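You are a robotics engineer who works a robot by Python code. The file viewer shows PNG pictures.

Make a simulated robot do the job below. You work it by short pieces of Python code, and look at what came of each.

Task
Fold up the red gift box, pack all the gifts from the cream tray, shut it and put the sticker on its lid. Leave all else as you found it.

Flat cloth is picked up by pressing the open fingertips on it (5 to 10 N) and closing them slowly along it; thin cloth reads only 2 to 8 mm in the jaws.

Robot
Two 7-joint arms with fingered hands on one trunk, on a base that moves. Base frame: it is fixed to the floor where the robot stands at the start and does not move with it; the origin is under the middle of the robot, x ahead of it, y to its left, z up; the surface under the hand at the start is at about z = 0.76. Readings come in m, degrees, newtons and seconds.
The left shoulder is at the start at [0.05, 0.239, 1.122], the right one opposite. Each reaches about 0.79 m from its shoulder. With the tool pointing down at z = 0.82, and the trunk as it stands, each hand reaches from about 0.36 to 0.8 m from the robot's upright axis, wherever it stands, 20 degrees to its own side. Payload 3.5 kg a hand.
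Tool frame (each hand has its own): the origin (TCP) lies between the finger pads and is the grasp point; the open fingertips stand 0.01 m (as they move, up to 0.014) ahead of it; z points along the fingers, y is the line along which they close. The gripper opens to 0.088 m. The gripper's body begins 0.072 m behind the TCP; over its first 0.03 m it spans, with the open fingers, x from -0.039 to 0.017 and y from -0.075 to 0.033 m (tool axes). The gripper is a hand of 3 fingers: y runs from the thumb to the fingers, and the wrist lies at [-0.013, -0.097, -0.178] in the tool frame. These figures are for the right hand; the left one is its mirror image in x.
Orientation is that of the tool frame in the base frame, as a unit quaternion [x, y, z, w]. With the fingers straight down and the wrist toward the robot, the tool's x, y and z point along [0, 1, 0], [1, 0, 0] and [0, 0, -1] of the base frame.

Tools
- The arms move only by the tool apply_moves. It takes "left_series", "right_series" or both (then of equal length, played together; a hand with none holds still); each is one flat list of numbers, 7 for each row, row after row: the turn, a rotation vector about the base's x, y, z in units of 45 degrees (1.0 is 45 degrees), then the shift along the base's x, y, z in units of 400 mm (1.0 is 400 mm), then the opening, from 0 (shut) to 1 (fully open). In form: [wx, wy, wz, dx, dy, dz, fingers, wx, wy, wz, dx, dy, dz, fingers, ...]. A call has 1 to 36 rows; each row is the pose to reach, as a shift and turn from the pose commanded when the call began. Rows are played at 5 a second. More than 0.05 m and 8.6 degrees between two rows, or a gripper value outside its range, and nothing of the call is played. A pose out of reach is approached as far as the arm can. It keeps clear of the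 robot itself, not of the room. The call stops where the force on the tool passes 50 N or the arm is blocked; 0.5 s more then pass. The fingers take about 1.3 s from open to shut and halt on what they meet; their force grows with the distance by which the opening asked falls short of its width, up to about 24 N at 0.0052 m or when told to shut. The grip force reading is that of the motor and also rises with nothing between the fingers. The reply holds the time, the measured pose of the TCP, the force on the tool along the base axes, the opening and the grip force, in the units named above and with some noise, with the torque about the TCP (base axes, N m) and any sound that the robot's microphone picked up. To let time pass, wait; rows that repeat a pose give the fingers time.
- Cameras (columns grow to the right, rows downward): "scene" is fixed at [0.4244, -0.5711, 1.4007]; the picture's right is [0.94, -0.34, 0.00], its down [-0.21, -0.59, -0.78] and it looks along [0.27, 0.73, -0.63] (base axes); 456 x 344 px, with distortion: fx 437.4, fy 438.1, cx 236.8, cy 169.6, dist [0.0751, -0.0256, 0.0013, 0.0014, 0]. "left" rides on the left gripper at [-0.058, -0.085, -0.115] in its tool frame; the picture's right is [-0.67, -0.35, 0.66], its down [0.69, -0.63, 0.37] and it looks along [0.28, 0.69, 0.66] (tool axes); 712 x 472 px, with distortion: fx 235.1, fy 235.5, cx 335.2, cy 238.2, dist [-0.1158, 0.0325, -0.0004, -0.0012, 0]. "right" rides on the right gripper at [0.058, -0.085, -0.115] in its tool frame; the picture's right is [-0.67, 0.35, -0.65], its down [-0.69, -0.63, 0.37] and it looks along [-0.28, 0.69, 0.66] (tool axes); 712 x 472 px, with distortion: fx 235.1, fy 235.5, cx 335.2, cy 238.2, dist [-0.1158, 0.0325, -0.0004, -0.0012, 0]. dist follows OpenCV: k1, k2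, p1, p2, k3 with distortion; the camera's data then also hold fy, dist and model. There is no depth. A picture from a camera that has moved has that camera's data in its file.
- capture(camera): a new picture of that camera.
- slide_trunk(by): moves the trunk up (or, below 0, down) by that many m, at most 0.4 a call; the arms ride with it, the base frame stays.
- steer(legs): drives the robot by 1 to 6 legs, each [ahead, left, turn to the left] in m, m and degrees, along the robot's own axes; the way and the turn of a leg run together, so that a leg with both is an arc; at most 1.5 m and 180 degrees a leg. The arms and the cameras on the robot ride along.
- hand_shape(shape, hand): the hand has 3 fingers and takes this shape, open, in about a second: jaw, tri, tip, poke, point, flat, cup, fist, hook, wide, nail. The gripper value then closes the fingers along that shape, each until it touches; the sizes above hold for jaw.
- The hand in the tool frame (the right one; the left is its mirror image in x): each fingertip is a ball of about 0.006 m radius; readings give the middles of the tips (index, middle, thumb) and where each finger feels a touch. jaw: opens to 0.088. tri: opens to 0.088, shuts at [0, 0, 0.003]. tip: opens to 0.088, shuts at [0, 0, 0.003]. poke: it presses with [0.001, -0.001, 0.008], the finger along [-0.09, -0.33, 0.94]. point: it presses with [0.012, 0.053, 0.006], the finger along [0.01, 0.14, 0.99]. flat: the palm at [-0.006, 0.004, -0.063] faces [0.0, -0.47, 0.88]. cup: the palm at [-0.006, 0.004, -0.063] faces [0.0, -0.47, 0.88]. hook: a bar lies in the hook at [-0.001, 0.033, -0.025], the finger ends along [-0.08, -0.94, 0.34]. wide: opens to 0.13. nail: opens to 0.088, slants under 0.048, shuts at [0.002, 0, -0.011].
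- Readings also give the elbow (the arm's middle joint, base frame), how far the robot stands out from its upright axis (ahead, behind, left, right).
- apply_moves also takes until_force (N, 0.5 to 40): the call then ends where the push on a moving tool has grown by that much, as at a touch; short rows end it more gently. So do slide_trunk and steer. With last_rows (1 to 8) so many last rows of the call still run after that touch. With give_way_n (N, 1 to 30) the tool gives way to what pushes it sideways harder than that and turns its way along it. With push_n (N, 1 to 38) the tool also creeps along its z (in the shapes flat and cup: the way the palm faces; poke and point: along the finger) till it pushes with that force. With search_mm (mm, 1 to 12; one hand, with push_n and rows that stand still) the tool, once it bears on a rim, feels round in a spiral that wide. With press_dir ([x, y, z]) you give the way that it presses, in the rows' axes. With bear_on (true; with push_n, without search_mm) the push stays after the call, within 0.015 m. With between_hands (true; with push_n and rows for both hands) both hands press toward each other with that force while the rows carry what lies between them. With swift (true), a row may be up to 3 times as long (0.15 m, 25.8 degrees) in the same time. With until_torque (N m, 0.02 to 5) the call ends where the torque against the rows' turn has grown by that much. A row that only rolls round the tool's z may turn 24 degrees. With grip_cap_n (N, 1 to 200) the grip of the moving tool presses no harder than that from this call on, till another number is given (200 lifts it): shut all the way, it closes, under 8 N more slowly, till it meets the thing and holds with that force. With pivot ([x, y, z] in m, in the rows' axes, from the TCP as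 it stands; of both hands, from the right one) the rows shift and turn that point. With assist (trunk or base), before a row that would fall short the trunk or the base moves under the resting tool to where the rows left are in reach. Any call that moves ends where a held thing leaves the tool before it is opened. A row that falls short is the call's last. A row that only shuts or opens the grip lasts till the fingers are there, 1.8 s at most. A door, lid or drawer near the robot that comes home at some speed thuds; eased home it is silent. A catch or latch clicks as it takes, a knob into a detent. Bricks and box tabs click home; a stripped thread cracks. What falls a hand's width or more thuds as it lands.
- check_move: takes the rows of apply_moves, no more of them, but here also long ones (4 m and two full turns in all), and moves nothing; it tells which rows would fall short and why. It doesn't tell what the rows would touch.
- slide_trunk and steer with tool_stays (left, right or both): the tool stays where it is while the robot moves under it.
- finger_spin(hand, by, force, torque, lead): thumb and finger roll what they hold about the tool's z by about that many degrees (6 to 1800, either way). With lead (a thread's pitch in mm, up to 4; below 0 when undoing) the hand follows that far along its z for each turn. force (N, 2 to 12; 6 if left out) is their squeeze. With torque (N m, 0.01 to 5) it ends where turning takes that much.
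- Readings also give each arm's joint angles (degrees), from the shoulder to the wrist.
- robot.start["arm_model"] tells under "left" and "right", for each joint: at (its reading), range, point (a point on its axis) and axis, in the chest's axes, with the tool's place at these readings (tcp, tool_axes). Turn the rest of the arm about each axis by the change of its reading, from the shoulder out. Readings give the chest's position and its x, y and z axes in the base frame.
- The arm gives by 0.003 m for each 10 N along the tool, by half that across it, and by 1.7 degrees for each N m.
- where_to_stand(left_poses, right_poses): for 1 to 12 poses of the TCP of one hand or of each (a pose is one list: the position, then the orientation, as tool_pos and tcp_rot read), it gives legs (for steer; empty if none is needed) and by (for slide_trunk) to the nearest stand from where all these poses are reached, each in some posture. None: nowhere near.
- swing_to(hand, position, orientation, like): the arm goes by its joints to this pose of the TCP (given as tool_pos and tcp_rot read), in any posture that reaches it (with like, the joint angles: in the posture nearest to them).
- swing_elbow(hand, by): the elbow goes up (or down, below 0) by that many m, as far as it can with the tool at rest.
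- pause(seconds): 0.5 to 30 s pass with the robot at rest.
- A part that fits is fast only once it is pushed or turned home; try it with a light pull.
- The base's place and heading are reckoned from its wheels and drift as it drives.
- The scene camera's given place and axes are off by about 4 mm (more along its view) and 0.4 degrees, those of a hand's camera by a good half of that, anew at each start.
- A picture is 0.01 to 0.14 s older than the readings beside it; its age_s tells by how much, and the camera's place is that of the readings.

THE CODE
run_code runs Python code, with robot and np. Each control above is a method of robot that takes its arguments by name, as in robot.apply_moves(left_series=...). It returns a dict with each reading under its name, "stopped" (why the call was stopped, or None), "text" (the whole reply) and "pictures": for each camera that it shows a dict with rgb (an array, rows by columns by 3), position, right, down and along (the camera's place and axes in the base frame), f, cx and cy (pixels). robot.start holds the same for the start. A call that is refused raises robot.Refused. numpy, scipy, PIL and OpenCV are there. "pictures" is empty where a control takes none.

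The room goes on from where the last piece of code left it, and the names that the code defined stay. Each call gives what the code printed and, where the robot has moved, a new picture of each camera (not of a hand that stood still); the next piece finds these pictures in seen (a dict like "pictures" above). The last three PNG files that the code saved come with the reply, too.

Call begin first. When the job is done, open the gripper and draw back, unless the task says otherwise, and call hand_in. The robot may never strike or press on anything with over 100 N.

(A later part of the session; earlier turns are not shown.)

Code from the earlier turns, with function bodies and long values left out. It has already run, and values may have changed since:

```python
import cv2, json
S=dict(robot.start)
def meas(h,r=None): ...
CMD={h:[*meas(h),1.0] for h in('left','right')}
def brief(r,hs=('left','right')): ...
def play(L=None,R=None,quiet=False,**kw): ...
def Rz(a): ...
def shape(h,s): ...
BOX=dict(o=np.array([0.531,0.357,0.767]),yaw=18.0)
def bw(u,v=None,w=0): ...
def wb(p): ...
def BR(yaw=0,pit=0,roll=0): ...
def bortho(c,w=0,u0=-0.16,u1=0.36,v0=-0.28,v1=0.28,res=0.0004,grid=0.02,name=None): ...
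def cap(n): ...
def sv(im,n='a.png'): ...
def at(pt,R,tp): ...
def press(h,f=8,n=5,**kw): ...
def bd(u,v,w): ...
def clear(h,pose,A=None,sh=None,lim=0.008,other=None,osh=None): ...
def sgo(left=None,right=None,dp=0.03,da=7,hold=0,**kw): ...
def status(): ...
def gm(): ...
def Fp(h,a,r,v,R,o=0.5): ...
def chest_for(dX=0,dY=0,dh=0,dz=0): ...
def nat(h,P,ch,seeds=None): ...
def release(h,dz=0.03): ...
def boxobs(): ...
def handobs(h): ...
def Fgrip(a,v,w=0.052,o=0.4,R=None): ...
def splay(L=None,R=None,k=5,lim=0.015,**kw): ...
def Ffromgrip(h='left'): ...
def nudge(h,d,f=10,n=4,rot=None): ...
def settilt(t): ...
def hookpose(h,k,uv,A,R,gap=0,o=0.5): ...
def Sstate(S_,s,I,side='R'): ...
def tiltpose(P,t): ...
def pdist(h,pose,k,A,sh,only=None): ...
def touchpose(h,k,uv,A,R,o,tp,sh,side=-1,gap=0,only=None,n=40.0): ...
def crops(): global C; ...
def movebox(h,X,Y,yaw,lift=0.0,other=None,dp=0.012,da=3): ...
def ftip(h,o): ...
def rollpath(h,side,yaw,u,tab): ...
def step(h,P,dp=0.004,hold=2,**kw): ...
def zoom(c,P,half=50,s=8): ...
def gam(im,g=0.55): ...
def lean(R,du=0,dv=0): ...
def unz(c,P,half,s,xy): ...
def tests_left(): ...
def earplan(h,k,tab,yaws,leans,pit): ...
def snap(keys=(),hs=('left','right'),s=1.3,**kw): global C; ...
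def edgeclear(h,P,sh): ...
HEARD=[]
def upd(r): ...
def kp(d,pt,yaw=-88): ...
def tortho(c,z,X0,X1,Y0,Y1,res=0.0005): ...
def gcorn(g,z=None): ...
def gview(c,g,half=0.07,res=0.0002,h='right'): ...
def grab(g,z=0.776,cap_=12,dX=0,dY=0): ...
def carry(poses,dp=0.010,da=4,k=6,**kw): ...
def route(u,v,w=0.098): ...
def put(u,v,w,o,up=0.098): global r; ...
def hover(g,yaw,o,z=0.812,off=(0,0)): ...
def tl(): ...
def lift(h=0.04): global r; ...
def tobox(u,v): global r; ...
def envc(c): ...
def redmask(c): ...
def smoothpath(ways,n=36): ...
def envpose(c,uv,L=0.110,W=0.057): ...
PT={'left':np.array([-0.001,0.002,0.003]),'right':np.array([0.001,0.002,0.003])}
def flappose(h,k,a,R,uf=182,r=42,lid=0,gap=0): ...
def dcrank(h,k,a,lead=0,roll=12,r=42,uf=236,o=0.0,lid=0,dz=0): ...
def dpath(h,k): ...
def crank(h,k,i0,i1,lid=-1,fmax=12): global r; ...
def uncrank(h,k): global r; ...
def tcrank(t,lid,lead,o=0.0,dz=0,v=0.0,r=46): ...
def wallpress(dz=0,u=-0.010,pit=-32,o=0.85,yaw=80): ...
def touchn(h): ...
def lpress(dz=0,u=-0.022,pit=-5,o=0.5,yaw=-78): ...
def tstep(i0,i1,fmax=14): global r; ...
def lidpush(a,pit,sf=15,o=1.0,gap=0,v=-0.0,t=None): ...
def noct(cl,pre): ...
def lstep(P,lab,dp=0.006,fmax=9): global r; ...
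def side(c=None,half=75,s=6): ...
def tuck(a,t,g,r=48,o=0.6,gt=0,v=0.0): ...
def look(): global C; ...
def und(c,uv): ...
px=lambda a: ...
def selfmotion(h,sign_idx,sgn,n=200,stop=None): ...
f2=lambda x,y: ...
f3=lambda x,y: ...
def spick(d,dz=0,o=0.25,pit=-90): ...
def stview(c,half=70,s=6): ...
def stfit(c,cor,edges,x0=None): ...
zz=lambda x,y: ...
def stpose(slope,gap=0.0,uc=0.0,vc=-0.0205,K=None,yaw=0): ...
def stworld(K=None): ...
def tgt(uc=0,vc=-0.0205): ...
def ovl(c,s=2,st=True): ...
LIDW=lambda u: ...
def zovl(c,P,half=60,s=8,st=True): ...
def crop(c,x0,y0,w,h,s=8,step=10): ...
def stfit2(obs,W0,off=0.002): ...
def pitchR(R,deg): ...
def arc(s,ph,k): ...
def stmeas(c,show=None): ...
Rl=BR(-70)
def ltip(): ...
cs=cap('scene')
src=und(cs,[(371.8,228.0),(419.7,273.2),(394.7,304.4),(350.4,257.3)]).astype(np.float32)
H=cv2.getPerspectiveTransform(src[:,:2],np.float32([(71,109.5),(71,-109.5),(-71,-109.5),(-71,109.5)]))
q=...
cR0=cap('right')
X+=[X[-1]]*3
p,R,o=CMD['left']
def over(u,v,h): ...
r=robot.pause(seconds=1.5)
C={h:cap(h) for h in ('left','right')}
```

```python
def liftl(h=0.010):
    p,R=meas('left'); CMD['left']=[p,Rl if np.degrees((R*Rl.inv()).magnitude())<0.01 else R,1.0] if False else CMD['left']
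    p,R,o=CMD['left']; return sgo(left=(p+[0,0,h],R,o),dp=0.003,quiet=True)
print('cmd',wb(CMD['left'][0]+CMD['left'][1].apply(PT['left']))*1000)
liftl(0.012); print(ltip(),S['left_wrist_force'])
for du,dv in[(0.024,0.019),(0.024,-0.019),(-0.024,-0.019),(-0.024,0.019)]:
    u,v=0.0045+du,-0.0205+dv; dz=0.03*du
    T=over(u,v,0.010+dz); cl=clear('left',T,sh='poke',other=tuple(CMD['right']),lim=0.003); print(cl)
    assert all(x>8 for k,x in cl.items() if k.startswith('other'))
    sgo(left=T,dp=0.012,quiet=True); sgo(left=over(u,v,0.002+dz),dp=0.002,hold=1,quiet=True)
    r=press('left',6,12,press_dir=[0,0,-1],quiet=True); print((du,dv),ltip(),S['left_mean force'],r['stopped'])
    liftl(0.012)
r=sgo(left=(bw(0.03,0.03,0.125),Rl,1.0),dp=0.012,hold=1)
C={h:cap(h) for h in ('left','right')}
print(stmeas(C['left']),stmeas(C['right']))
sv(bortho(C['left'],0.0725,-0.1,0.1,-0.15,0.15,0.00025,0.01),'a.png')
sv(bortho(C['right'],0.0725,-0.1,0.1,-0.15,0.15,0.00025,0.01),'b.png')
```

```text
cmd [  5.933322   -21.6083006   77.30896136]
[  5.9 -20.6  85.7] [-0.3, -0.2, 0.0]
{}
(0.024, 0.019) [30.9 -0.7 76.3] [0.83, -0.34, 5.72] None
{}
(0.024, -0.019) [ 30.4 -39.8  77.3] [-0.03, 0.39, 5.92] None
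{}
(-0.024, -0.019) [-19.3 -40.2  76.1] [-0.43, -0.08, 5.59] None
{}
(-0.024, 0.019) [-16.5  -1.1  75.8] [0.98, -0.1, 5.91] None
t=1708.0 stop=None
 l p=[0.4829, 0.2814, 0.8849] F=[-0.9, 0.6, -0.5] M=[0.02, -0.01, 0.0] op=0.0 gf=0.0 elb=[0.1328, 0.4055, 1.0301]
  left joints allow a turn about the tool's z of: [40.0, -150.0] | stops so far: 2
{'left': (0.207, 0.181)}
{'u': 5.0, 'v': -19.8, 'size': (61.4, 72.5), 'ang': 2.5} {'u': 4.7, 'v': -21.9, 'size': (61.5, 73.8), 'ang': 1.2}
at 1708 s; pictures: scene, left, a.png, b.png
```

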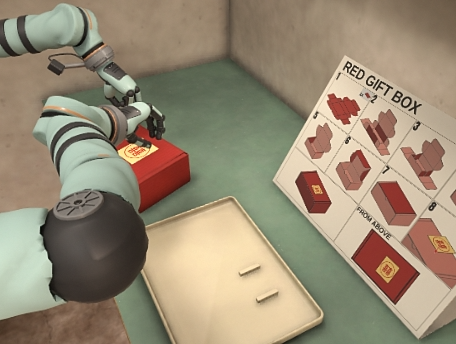

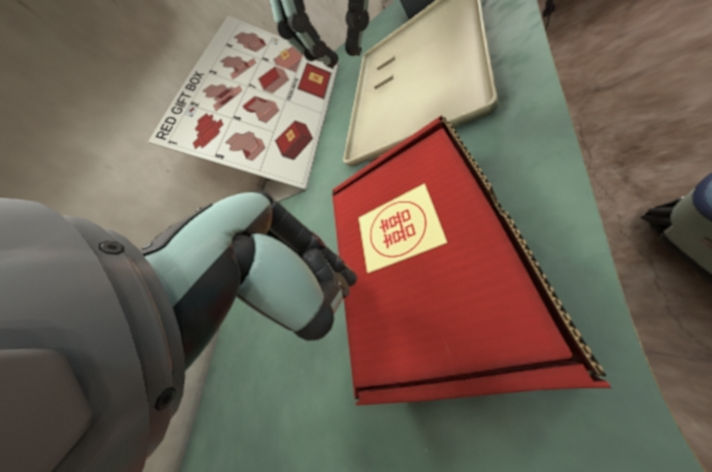

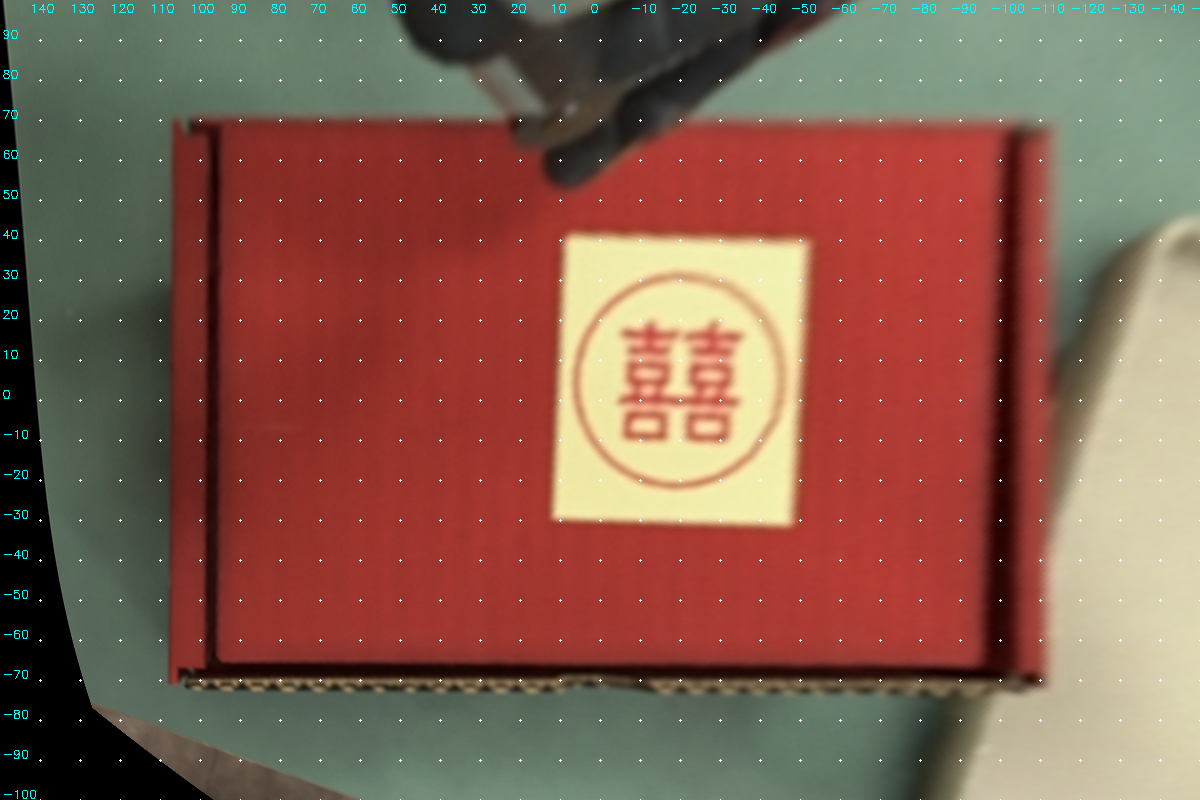

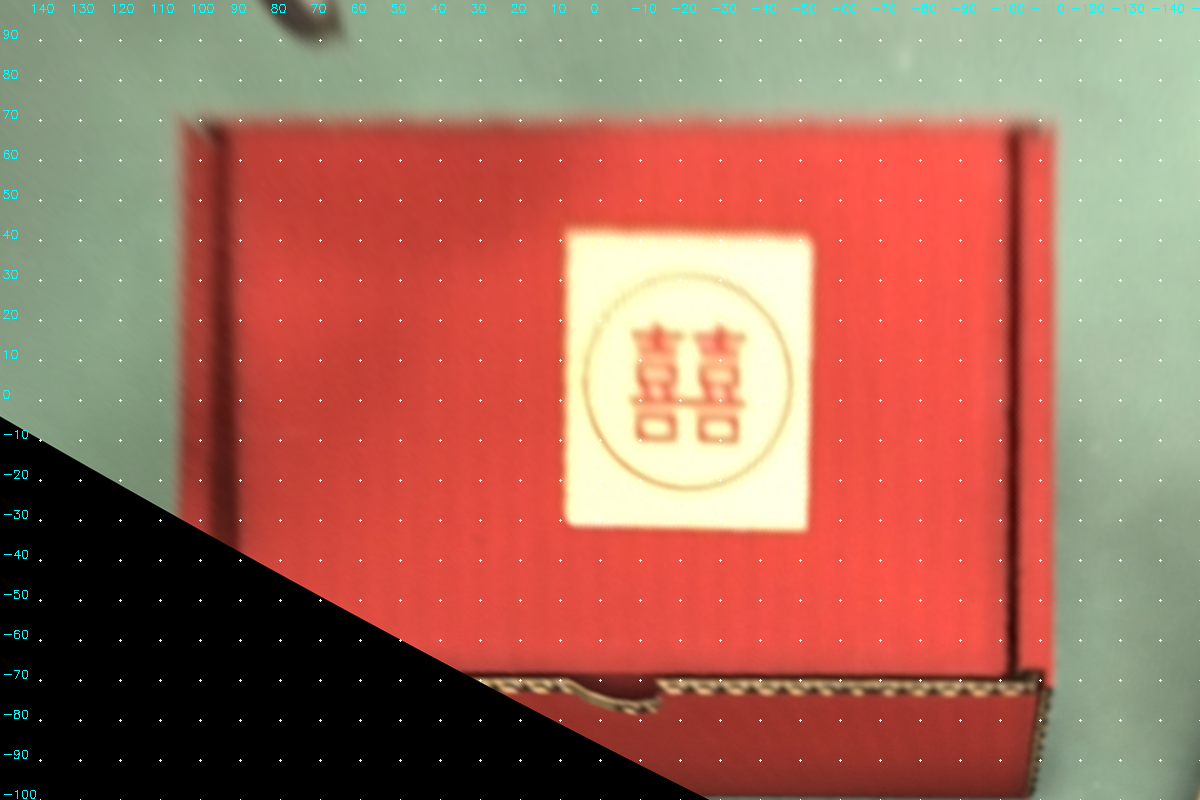

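```python
sgo(left=over(0.012,-0.0205,0.012),dp=0.012,quiet=True); sgo(left=over(0.012,-0.0205,0.002),dp=0.002,hold=1,quiet=True)
r=press('left',2.5,10,press_dir=[0,0,-1],quiet=True); print(ltip(),S['left_mean force'])
cR0=cap('right')
for k in range(3):
    p,R,o=CMD['left']; X=[(p+j*np.array(bd(-0.004,0,0)),R,o) for j in np.linspace(0,1,5)[1:]]; X+=[X[-1]]*4
    r=play(L=X,push_n=2.5,bear_on=True,press_dir=[0,0,-1],quiet=True); print(ltip(),Rz(-BOX['yaw']).apply(S['left_mean force']).round(2))
C={h:cap(h) for h in ('left','right')}
sv(np.hstack([bortho(c,0.0725,-0.08,0.08,-0.12,0.06,0.00025,0.01) for c in (cR0,C['right'])]),'b.png')
liftl(0.012); r=sgo(left=(bw(0.03,0.03,0.125),Rl,1.0),dp=0.012,hold=1)
C={h:cap(h) for h in ('left','right')}
print(stmeas(C['left']),stmeas(C['right']))
```

```text
[ 15.6 -18.5  76.9] [0.15, 0.39, 2.9]
[ 10.1 -18.2  77.4] [ 0.29 -0.05  1.87]
[  5.9 -19.3  77.1] [0.6  0.91 3.47]
[  2.5 -19.4  76.2] [ 0.47 -0.44  2.22]
t=1723.3 stop=None
 l p=[0.4824, 0.2789, 0.8889] F=[0.7, -0.3, 0.1] M=[0.01, -0.01, 0.0] op=0.0 gf=0.2 elb=[0.1316, 0.4066, 1.0278]
  left joints allow a turn about the tool's z of: [40.0, -150.0] | stops so far: 2
{'left': (0.212, 0.181)}
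{'u': 5.8, 'v': -20.0, 'size': (61.4, 71.9), 'ang': 2.3} {'u': 4.7, 'v': -21.9, 'size': (62.2, 74.4), 'ang': 1.3}
at 1723 s; pictures: scene, left, b.png
```

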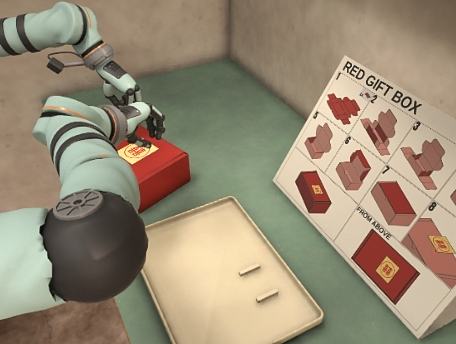

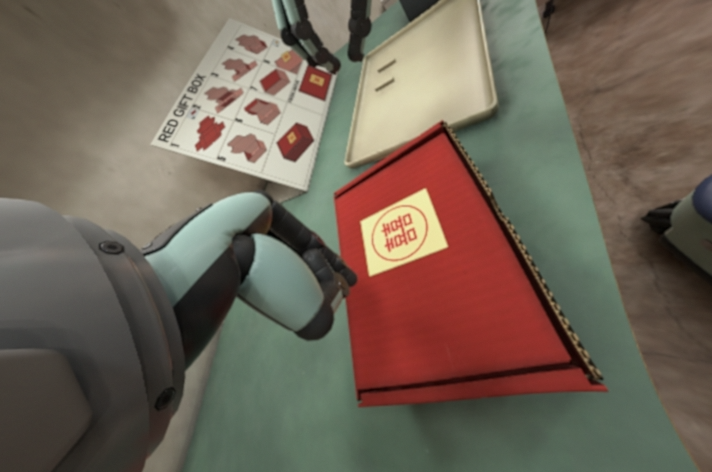

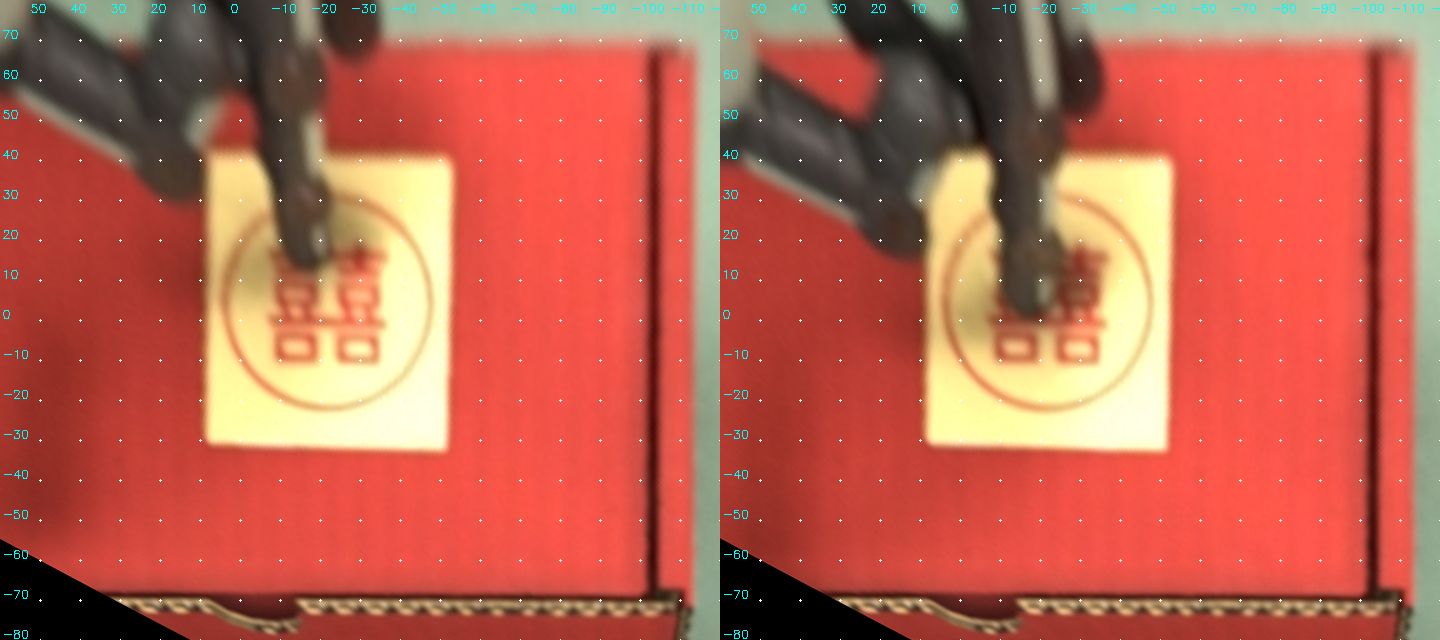

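```python
r=sgo(left=(bw(0.06,0.15,0.14),Rl,1.0),dp=0.02,hold=1)
Rr=BR(0,-15); FT=np.array([-0.002,0.0495,0.0025])
def rov(u,v,h): return (at(bw(u,v,0.0725+0.006+h),Rr,FT),Rr,1.0)
p,R,o=CMD['right']; 
for T in [(p,R,1.0),rov(0.002,-0.0205,0.07),rov(0.002,-0.0205,0.03),rov(0.002,-0.0205,0.0),rov(-0.012,-0.0205,0.0)]: print(clear('right',T,lim=0.02,other=tuple(CMD['left']),osh='poke'))
r=sgo(right=(p,R,1.0),hold=6,quiet=True)
r=sgo(right=rov(0.002,-0.0205,0.07),dp=0.02,da=4,quiet=True)
r=sgo(right=rov(0.002,-0.0205,0.008),dp=0.008,hold=2); print(S['right_fingertips'])
C={h:cap(h) for h in ('left','right')}
sv(cv2.resize(np.ascontiguousarray(C['left']['rgb']),None,fx=2,fy=2,interpolation=cv2.INTER_CUBIC),'a.png')
```

```text
t=1725.7 stop=None
 l p=[0.4505, 0.4001, 0.9038] F=[-0.1, -0.1, 0.5] M=[-0.02, -0.02, 0.03] op=0.0 gf=0.0 elb=[0.0998, 0.4369, 1.0374]
  left joints allow a turn about the tool's z of: [30.0, -170.0] | stops so far: 2
{'left': (0.226, 0.139)}
{}
{}
{}
{'F:thumb': 20, 'lid:index': 0, 'lid:middle': 0}
{'lid:index': 1, 'lid:middle': 1}
t=1736.9 stop=None
 r p=[0.4374, 0.1988, 0.8393] F=[-0.1, -0.1, -0.1] M=[0.0, 0.01, -0.03] op=0.0828 gf=0.0 elb=[0.3901, -0.1523, 1.0609]
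  right joints allow a turn about the tool's z of: [70.0, -60.0] | stops so far: 2
{'right': (0.14, 0.496)}
[[0.0055, 0.0489, 0.0024], [-0.0098, 0.0501, 0.0033], [-0.0004, -0.05, 0.0009]]
at 1737 s; pictures: scene, right, left, a.png
```

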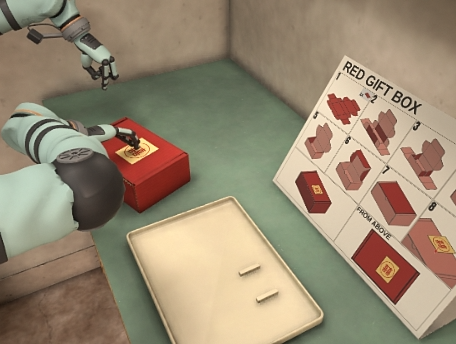

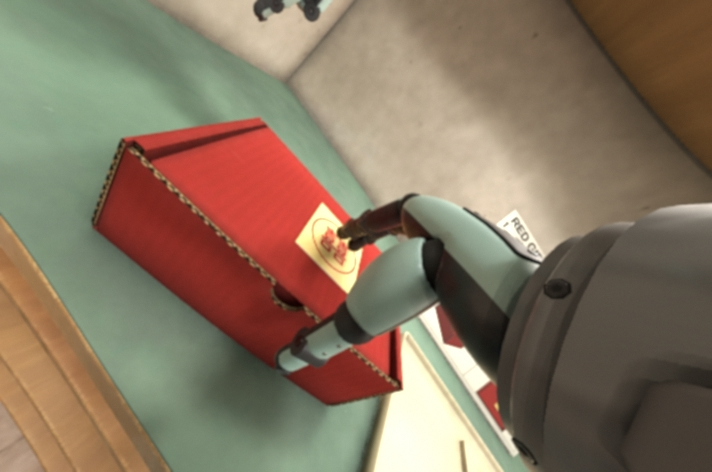

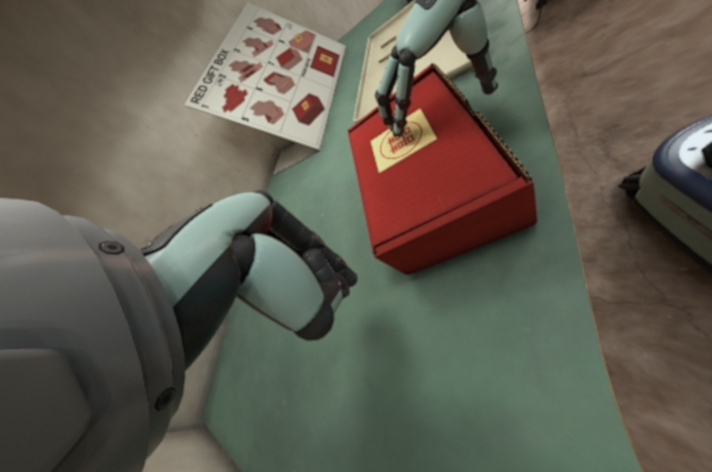

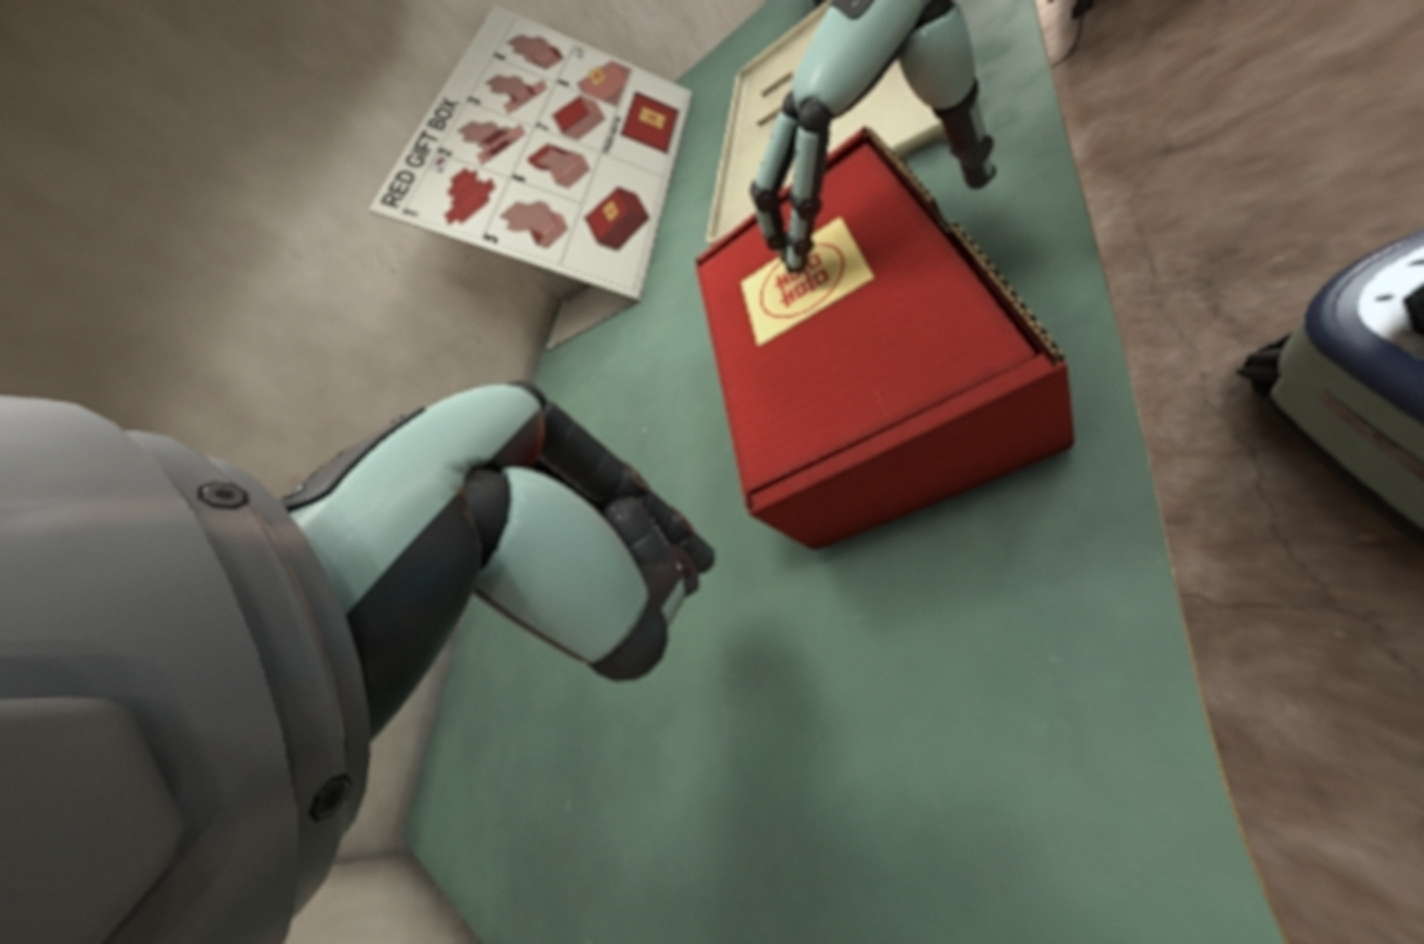

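```python
def rtip():
    p,R=meas('right'); return (wb(p+R.apply(FT))*1000).round(1)
r=sgo(right=rov(0.002,-0.0205,0.001),dp=0.002,hold=1,quiet=True); print(rtip())
r=press('right',2,12,press_dir=[0,0,-1],quiet=True); print(rtip(),S['right_mean force'],S.get('right_touch'))
cL0=cap('left')
for k in range(3):
    p,R,o=CMD['right']; X=[(p+j*np.array(bd(-0.0025,0,0)),R,o) for j in np.linspace(0,1,5)[1:]]; X+=[X[-1]]*4
    r=play(R=X,push_n=2,bear_on=True,press_dir=[0,0,-1],quiet=True); print(rtip(),Rz(-BOX['yaw']).apply(S['right_mean force']).round(2))
C={h:cap(h) for h in ('left','right')}
sv(np.hstack([bortho(c,0.0725,-0.09,0.09,-0.12,0.12,0.00025,0.01) for c in (cL0,C['left'])]),'b.png')
```

```text
[  2.  -21.   80.5]
[  0.3 -21.7  76.7] [-0.55, -0.08, 1.23] [None, [-0.0083, 0.0523, 0.0086], None]
[ -2.3 -21.9  76.5] [0.29 0.26 2.12]
[ -4.8 -21.9  77.3] [ 0.5  -0.19  2.21]
[ -7.2 -21.6  75.5] [ 0.55 -0.35  1.39]
at 1746 s; pictures: scene, right, b.png
```

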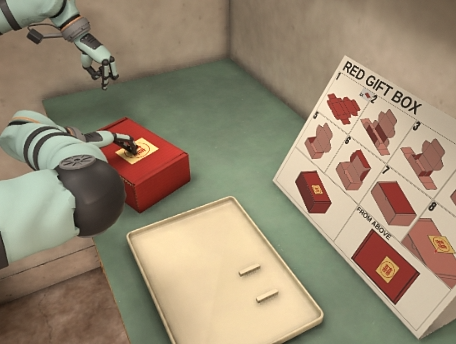

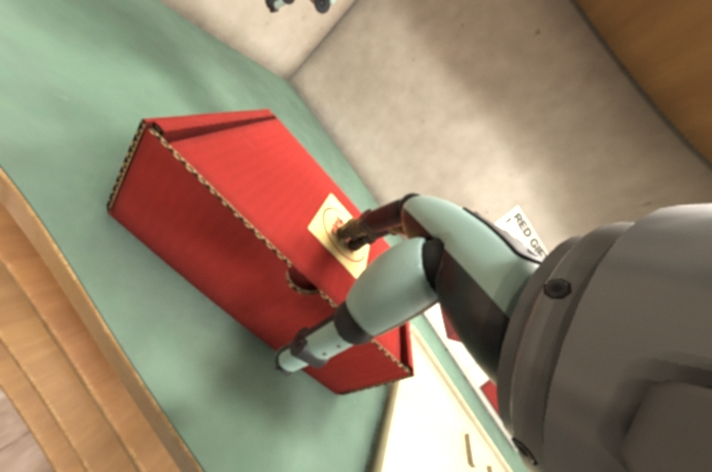

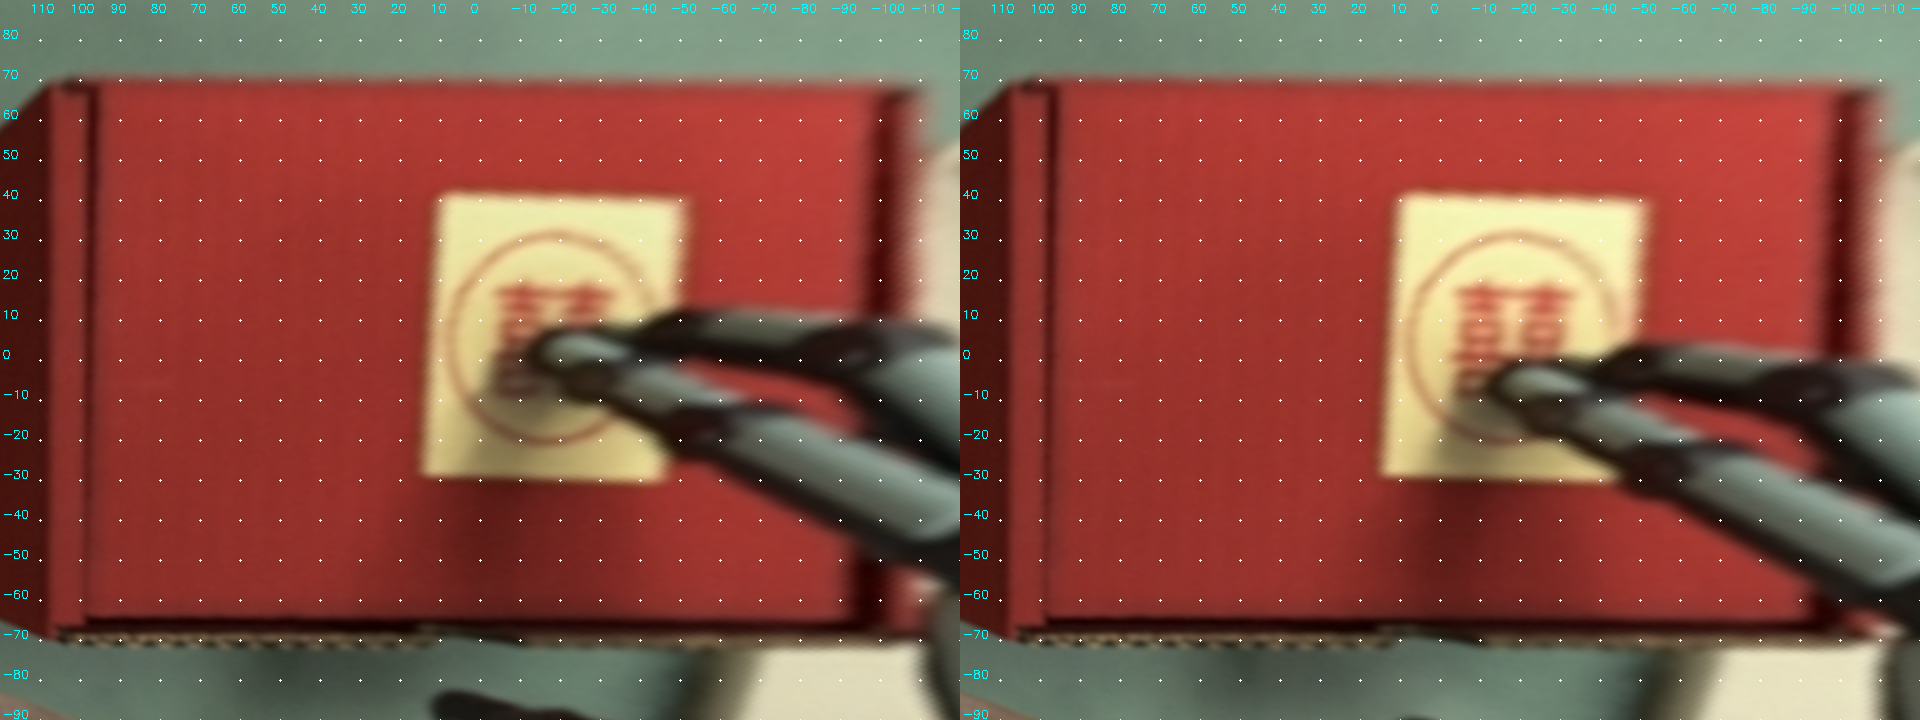

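```python
p,R,o=CMD['right']; r=sgo(right=(p+[0,0,0.012],R,o),dp=0.003,quiet=True)
Rr=BR(0,-38)
for T in [rov(-0.014,-0.0205,0.012),rov(-0.014,-0.0205,0.0),rov(-0.022,-0.0205,0.0)]: print(clear('right',T,lim=0.025))
X=[]
for a in np.linspace(-15,-38,9)[1:]:
    Rr=BR(0,a); X.append(rov(-0.014,-0.0205,0.012)); cl=clear('right',X[-1],lim=0.007); assert not cl,cl
r=splay(R=X+[X[-1]],quiet=True)
r=sgo(right=rov(-0.014,-0.0205,0.001),dp=0.002,hold=1,quiet=True); print(rtip())
r=press('right',2,14,press_dir=[0,0,-1],quiet=True); print(rtip(),S['right_mean force'],S.get('right_touch'))
cL0=cap('left')
for k in range(3):
    p,R,o=CMD['right']; X=[(p+j*np.array(bd(-0.0022,0,0)),R,o) for j in np.linspace(0,1,5)[1:]]; X+=[X[-1]]*4
    r=play(R=X,push_n=2,bear_on=True,press_dir=[0,0,-1],quiet=True); print(rtip(),Rz(-BOX['yaw']).apply(S['right_mean force']).round(2),S.get('right_touch'))
C={h:cap(h) for h in ('left','right')}
sv(np.hstack([bortho(c,0.0725,-0.09,0.09,-0.12,0.12,0.00025,0.01) for c in (cL0,C['left'])]),'b.png')
```

```text
{'F:thumb': 18, 'lid:index': 13, 'lid:middle': 13, 'T:thumb': 23}
{'base:thumb': 24, 'F:thumb': 18, 'lid:index': 1, 'lid:middle': 1, 'T:thumb': 23, 'table:thumb': 14}
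{'lid:index': 1, 'lid:middle': 1, 'table:thumb': 14}
[-13.3 -20.   78.6]
[-14.4 -22.   74.9] [-0.14, -0.08, 0.88] [[0.0059, 0.0462, 0.006], [-0.0086, 0.047, 0.0063], None]
[-15.5 -21.2  75.1] [0.32 0.52 1.92] [[0.0054, 0.0478, 0.0059], [-0.009, 0.0476, 0.0065], None]
[-17.8 -21.2  77.9] [2.28 0.23 5.43] [[0.0049, 0.0406, 0.0072], None, None]
[-19.4 -20.6  81.2] [ 1.24 -0.28  2.7 ] [[0.0052, 0.0382, 0.0081], None, None]
at 1761 s; pictures: scene, right, b.png
```

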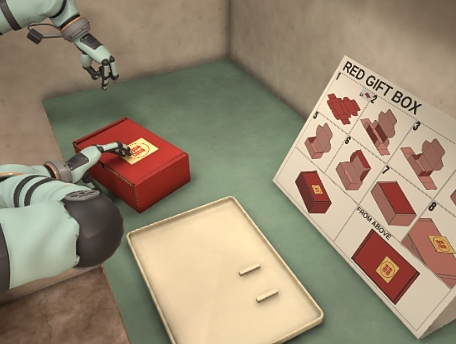

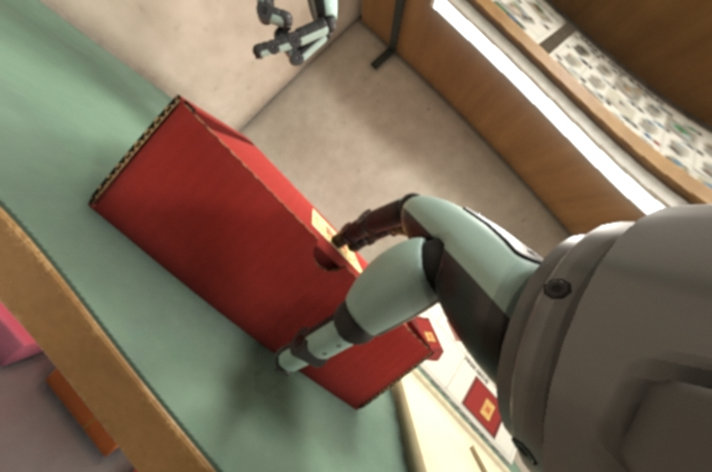

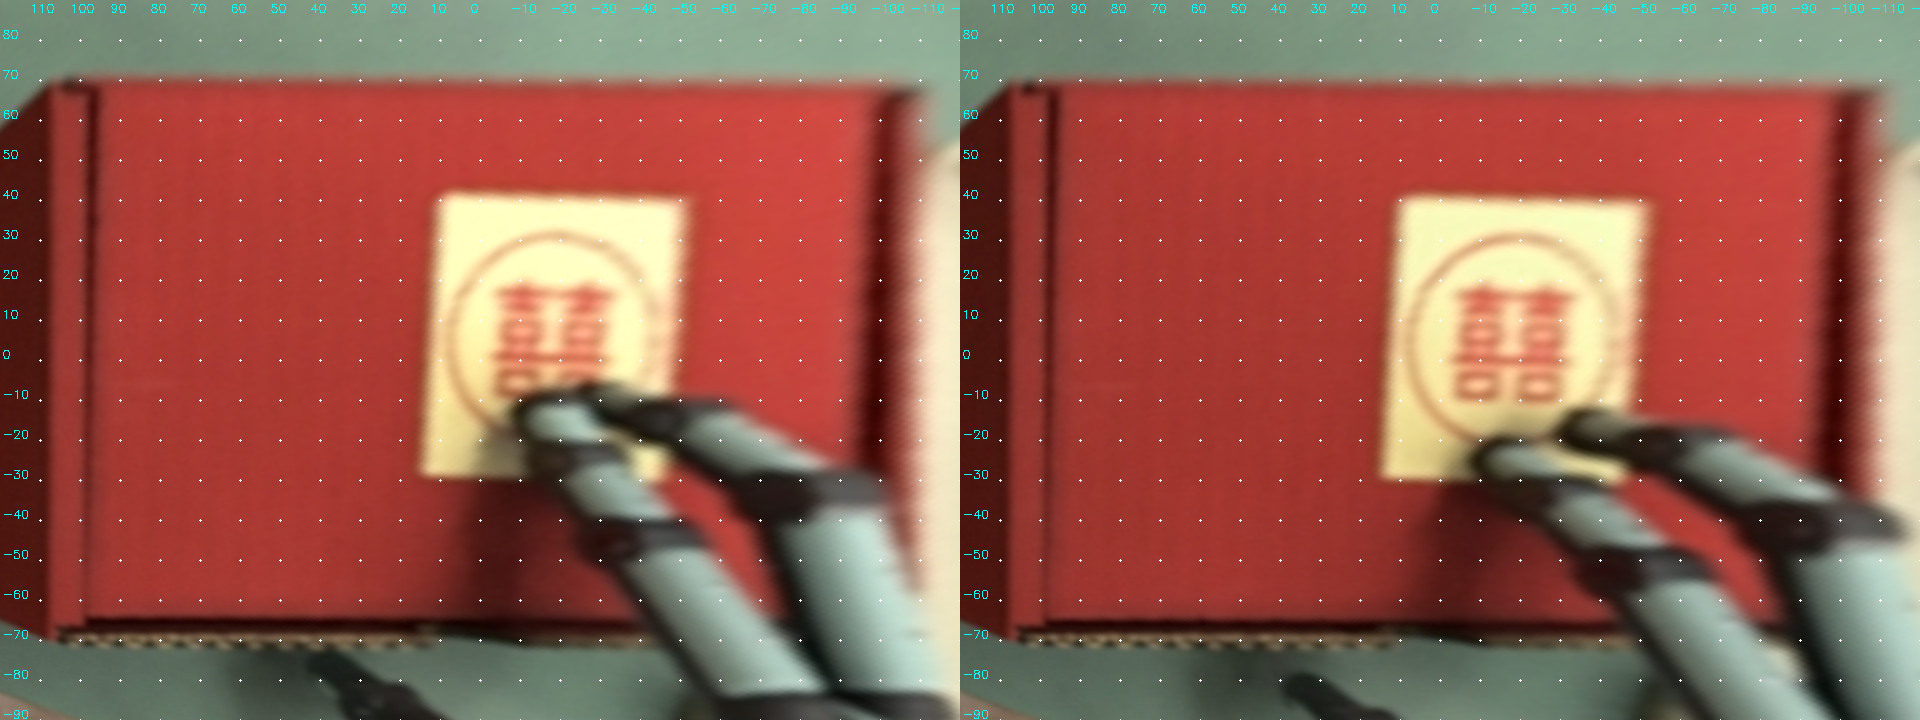

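```python
p,R,o=CMD['right']; print(S['right_fingertips'],o)
r=sgo(right=(p+np.array(bd(0,0,0.02)),R,1.0),dp=0.003,hold=2)
p,R,o=CMD['right']; T=(p+np.array(bd(-0.01,0,0.07)),R,1.0); print(clear('right',T,lim=0.02))
r=sgo(right=T,dp=0.012,hold=1)
C={h:cap(h) for h in ('left','right')}
print(stmeas(C['left']))
sv(bortho(C['left'],0.0725,-0.1,0.1,-0.15,0.15,0.00025,0.01),'a.png')
status()
```

```text
[[0.005, 0.0414, 0.0034], [-0.0094, 0.0501, 0.0027], [-0.0005, -0.0512, 0.0012]] 1.0
t=1765.4 stop=None
 r p=[0.4261, 0.1937, 0.8337] F=[0.2, -0.2, -0.1] M=[0.01, -0.02, -0.01] op=0.0824 gf=0.1 elb=[0.3855, -0.1552, 1.009]
  right joints allow a turn about the tool's z of: [70.0, -180.0] | stops so far: 2
{'right': (0.097, 0.512)}
{}
t=1767.4 stop=None
 r p=[0.4169, 0.1882, 0.9044] F=[-0.1, 0.9, -0.6] M=[-0.04, 0.0, -0.05] op=0.0824 gf=0.1 elb=[0.3939, -0.1642, 1.0393]
  right joints allow a turn about the tool's z of: [70.0, -170.0] | stops so far: 2
{'right': (0.166, 0.516)}
{'u': 4.9, 'v': -17.9, 'size': (62.5, 72.4), 'ang': 3.2}
left [0.506 0.327 0.903] [ 79.  50. -42.  61. 122. -88. -18.] {'unit': 0.131, 'wall': 0.128, 'floor': 0.896, 'base': 0.7, 'torso': 0.292, 'blank': 0.102}
right [0.44  0.124 0.904] [  92.   32.  -84.  114.   42. -114.  138.] {'unit': 0.102, 'wall': 0.467, 'floor': 0.867, 'base': 0.631, 'torso': 0.147, 'blank': 0.073}
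at 1767 s; pictures: scene, right, a.png
```

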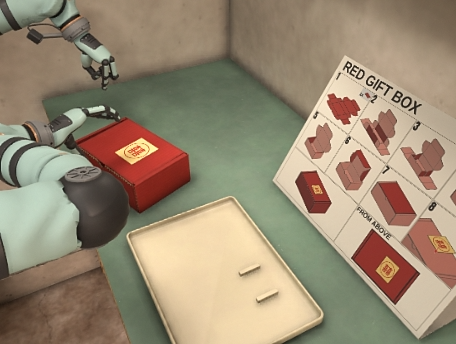

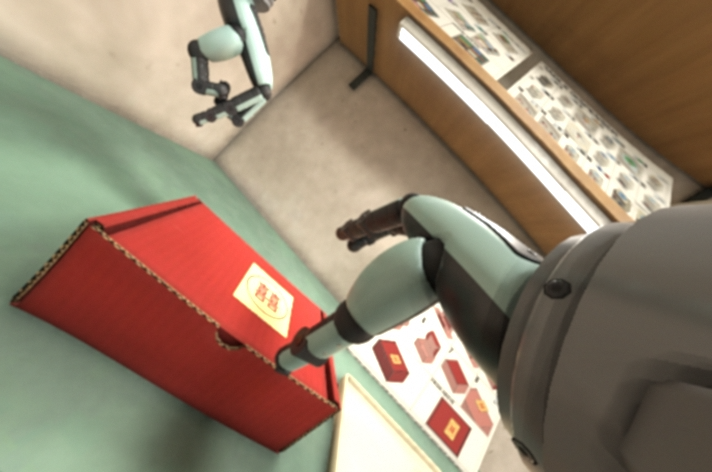

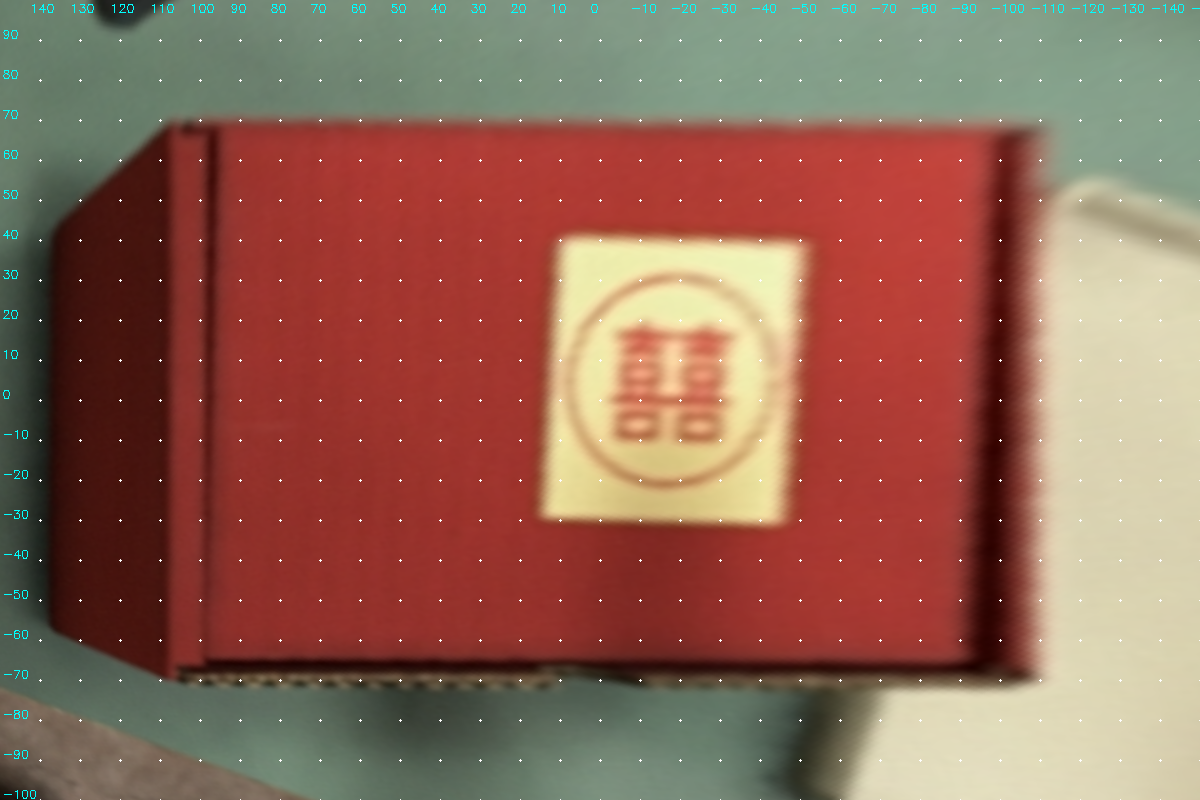

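```python
r=sgo(left=(bw(0.03,0.16,0.22),BR(-55),1.0),dp=0.02,da=4,hold=1)
r=sgo(right=(bw(-0.08,-0.12,0.23),BR(0,-35),1.0),dp=0.02,da=4,hold=1)
shape('left','jaw')
r=robot.pause(seconds=5); upd(r); brief(r); status()
C={h:cap(h) for h in ('left','right','scene')}
s0=robot.start['pictures']['scene']['rgb']
sv(cv2.resize(np.hstack([s0,C['scene']['rgb']]),None,fx=2.2,fy=2.2,interpolation=cv2.INTER_CUBIC),'a.png')
sv(cv2.resize(np.ascontiguousarray(C['left']['rgb']),None,fx=2,fy=2,interpolation=cv2.INTER_CUBIC),'b.png')
sv(cv2.resize(np.ascontiguousarray(C['right']['rgb']),None,fx=2,fy=2,interpolation=cv2.INTER_CUBIC),'c.png')
```

```text
t=1769.9 stop=None
 l p=[0.4215, 0.3953, 0.9841] F=[0.3, -0.6, -0.3] M=[-0.02, 0.02, 0.03] op=0.0 gf=0.0 elb=[0.0628, 0.4644, 1.078]
  left joints allow a turn about the tool's z of: [60.0, -150.0] | stops so far: 2
{'left': (0.309, 0.11)}
t=1772.2 stop=None
 r p=[0.4573, 0.0952, 0.992] F=[-0.6, 0.5, 0.3] M=[-0.01, 0.02, 0.02] op=0.0824 gf=0.1 elb=[0.3993, -0.2723, 1.1163]
  right joints allow a turn about the tool's z of: [30.0, -70.0] | stops so far: 2
{'right': (0.224, 0.614)}
t=1778.2 stop=None
 l p=[0.4215, 0.394, 0.9853] F=[0.0, -0.3, 0.9] M=[0.0, 0.01, -0.02] op=0.0816 gf=0.1 elb=[0.0628, 0.4632, 1.085]
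 r p=[0.457, 0.0949, 0.9921] F=[-0.5, 0.3, -0.6] M=[-0.02, 0.03, -0.01] op=0.0824 gf=0.0 elb=[0.3993, -0.2723, 1.1163]
  stops so far: 2
left [0.476 0.327 0.985] [ 83.  62. -46.  79. 119. -85.   8.] {'unit': 0.213, 'wall': 0.1, 'floor': 0.978, 'base': 0.738, 'torso': 0.305, 'blank': 0.185}
right [0.466 0.025 0.992] [  97.   57.  -76.  130.   53. -104.  128.] {'unit': 0.156, 'wall': 0.566, 'floor': 0.956, 'base': 0.711, 'torso': 0.155, 'blank': 0.162}
at 1779 s; pictures: scene, right, left, b.png, c.png
```

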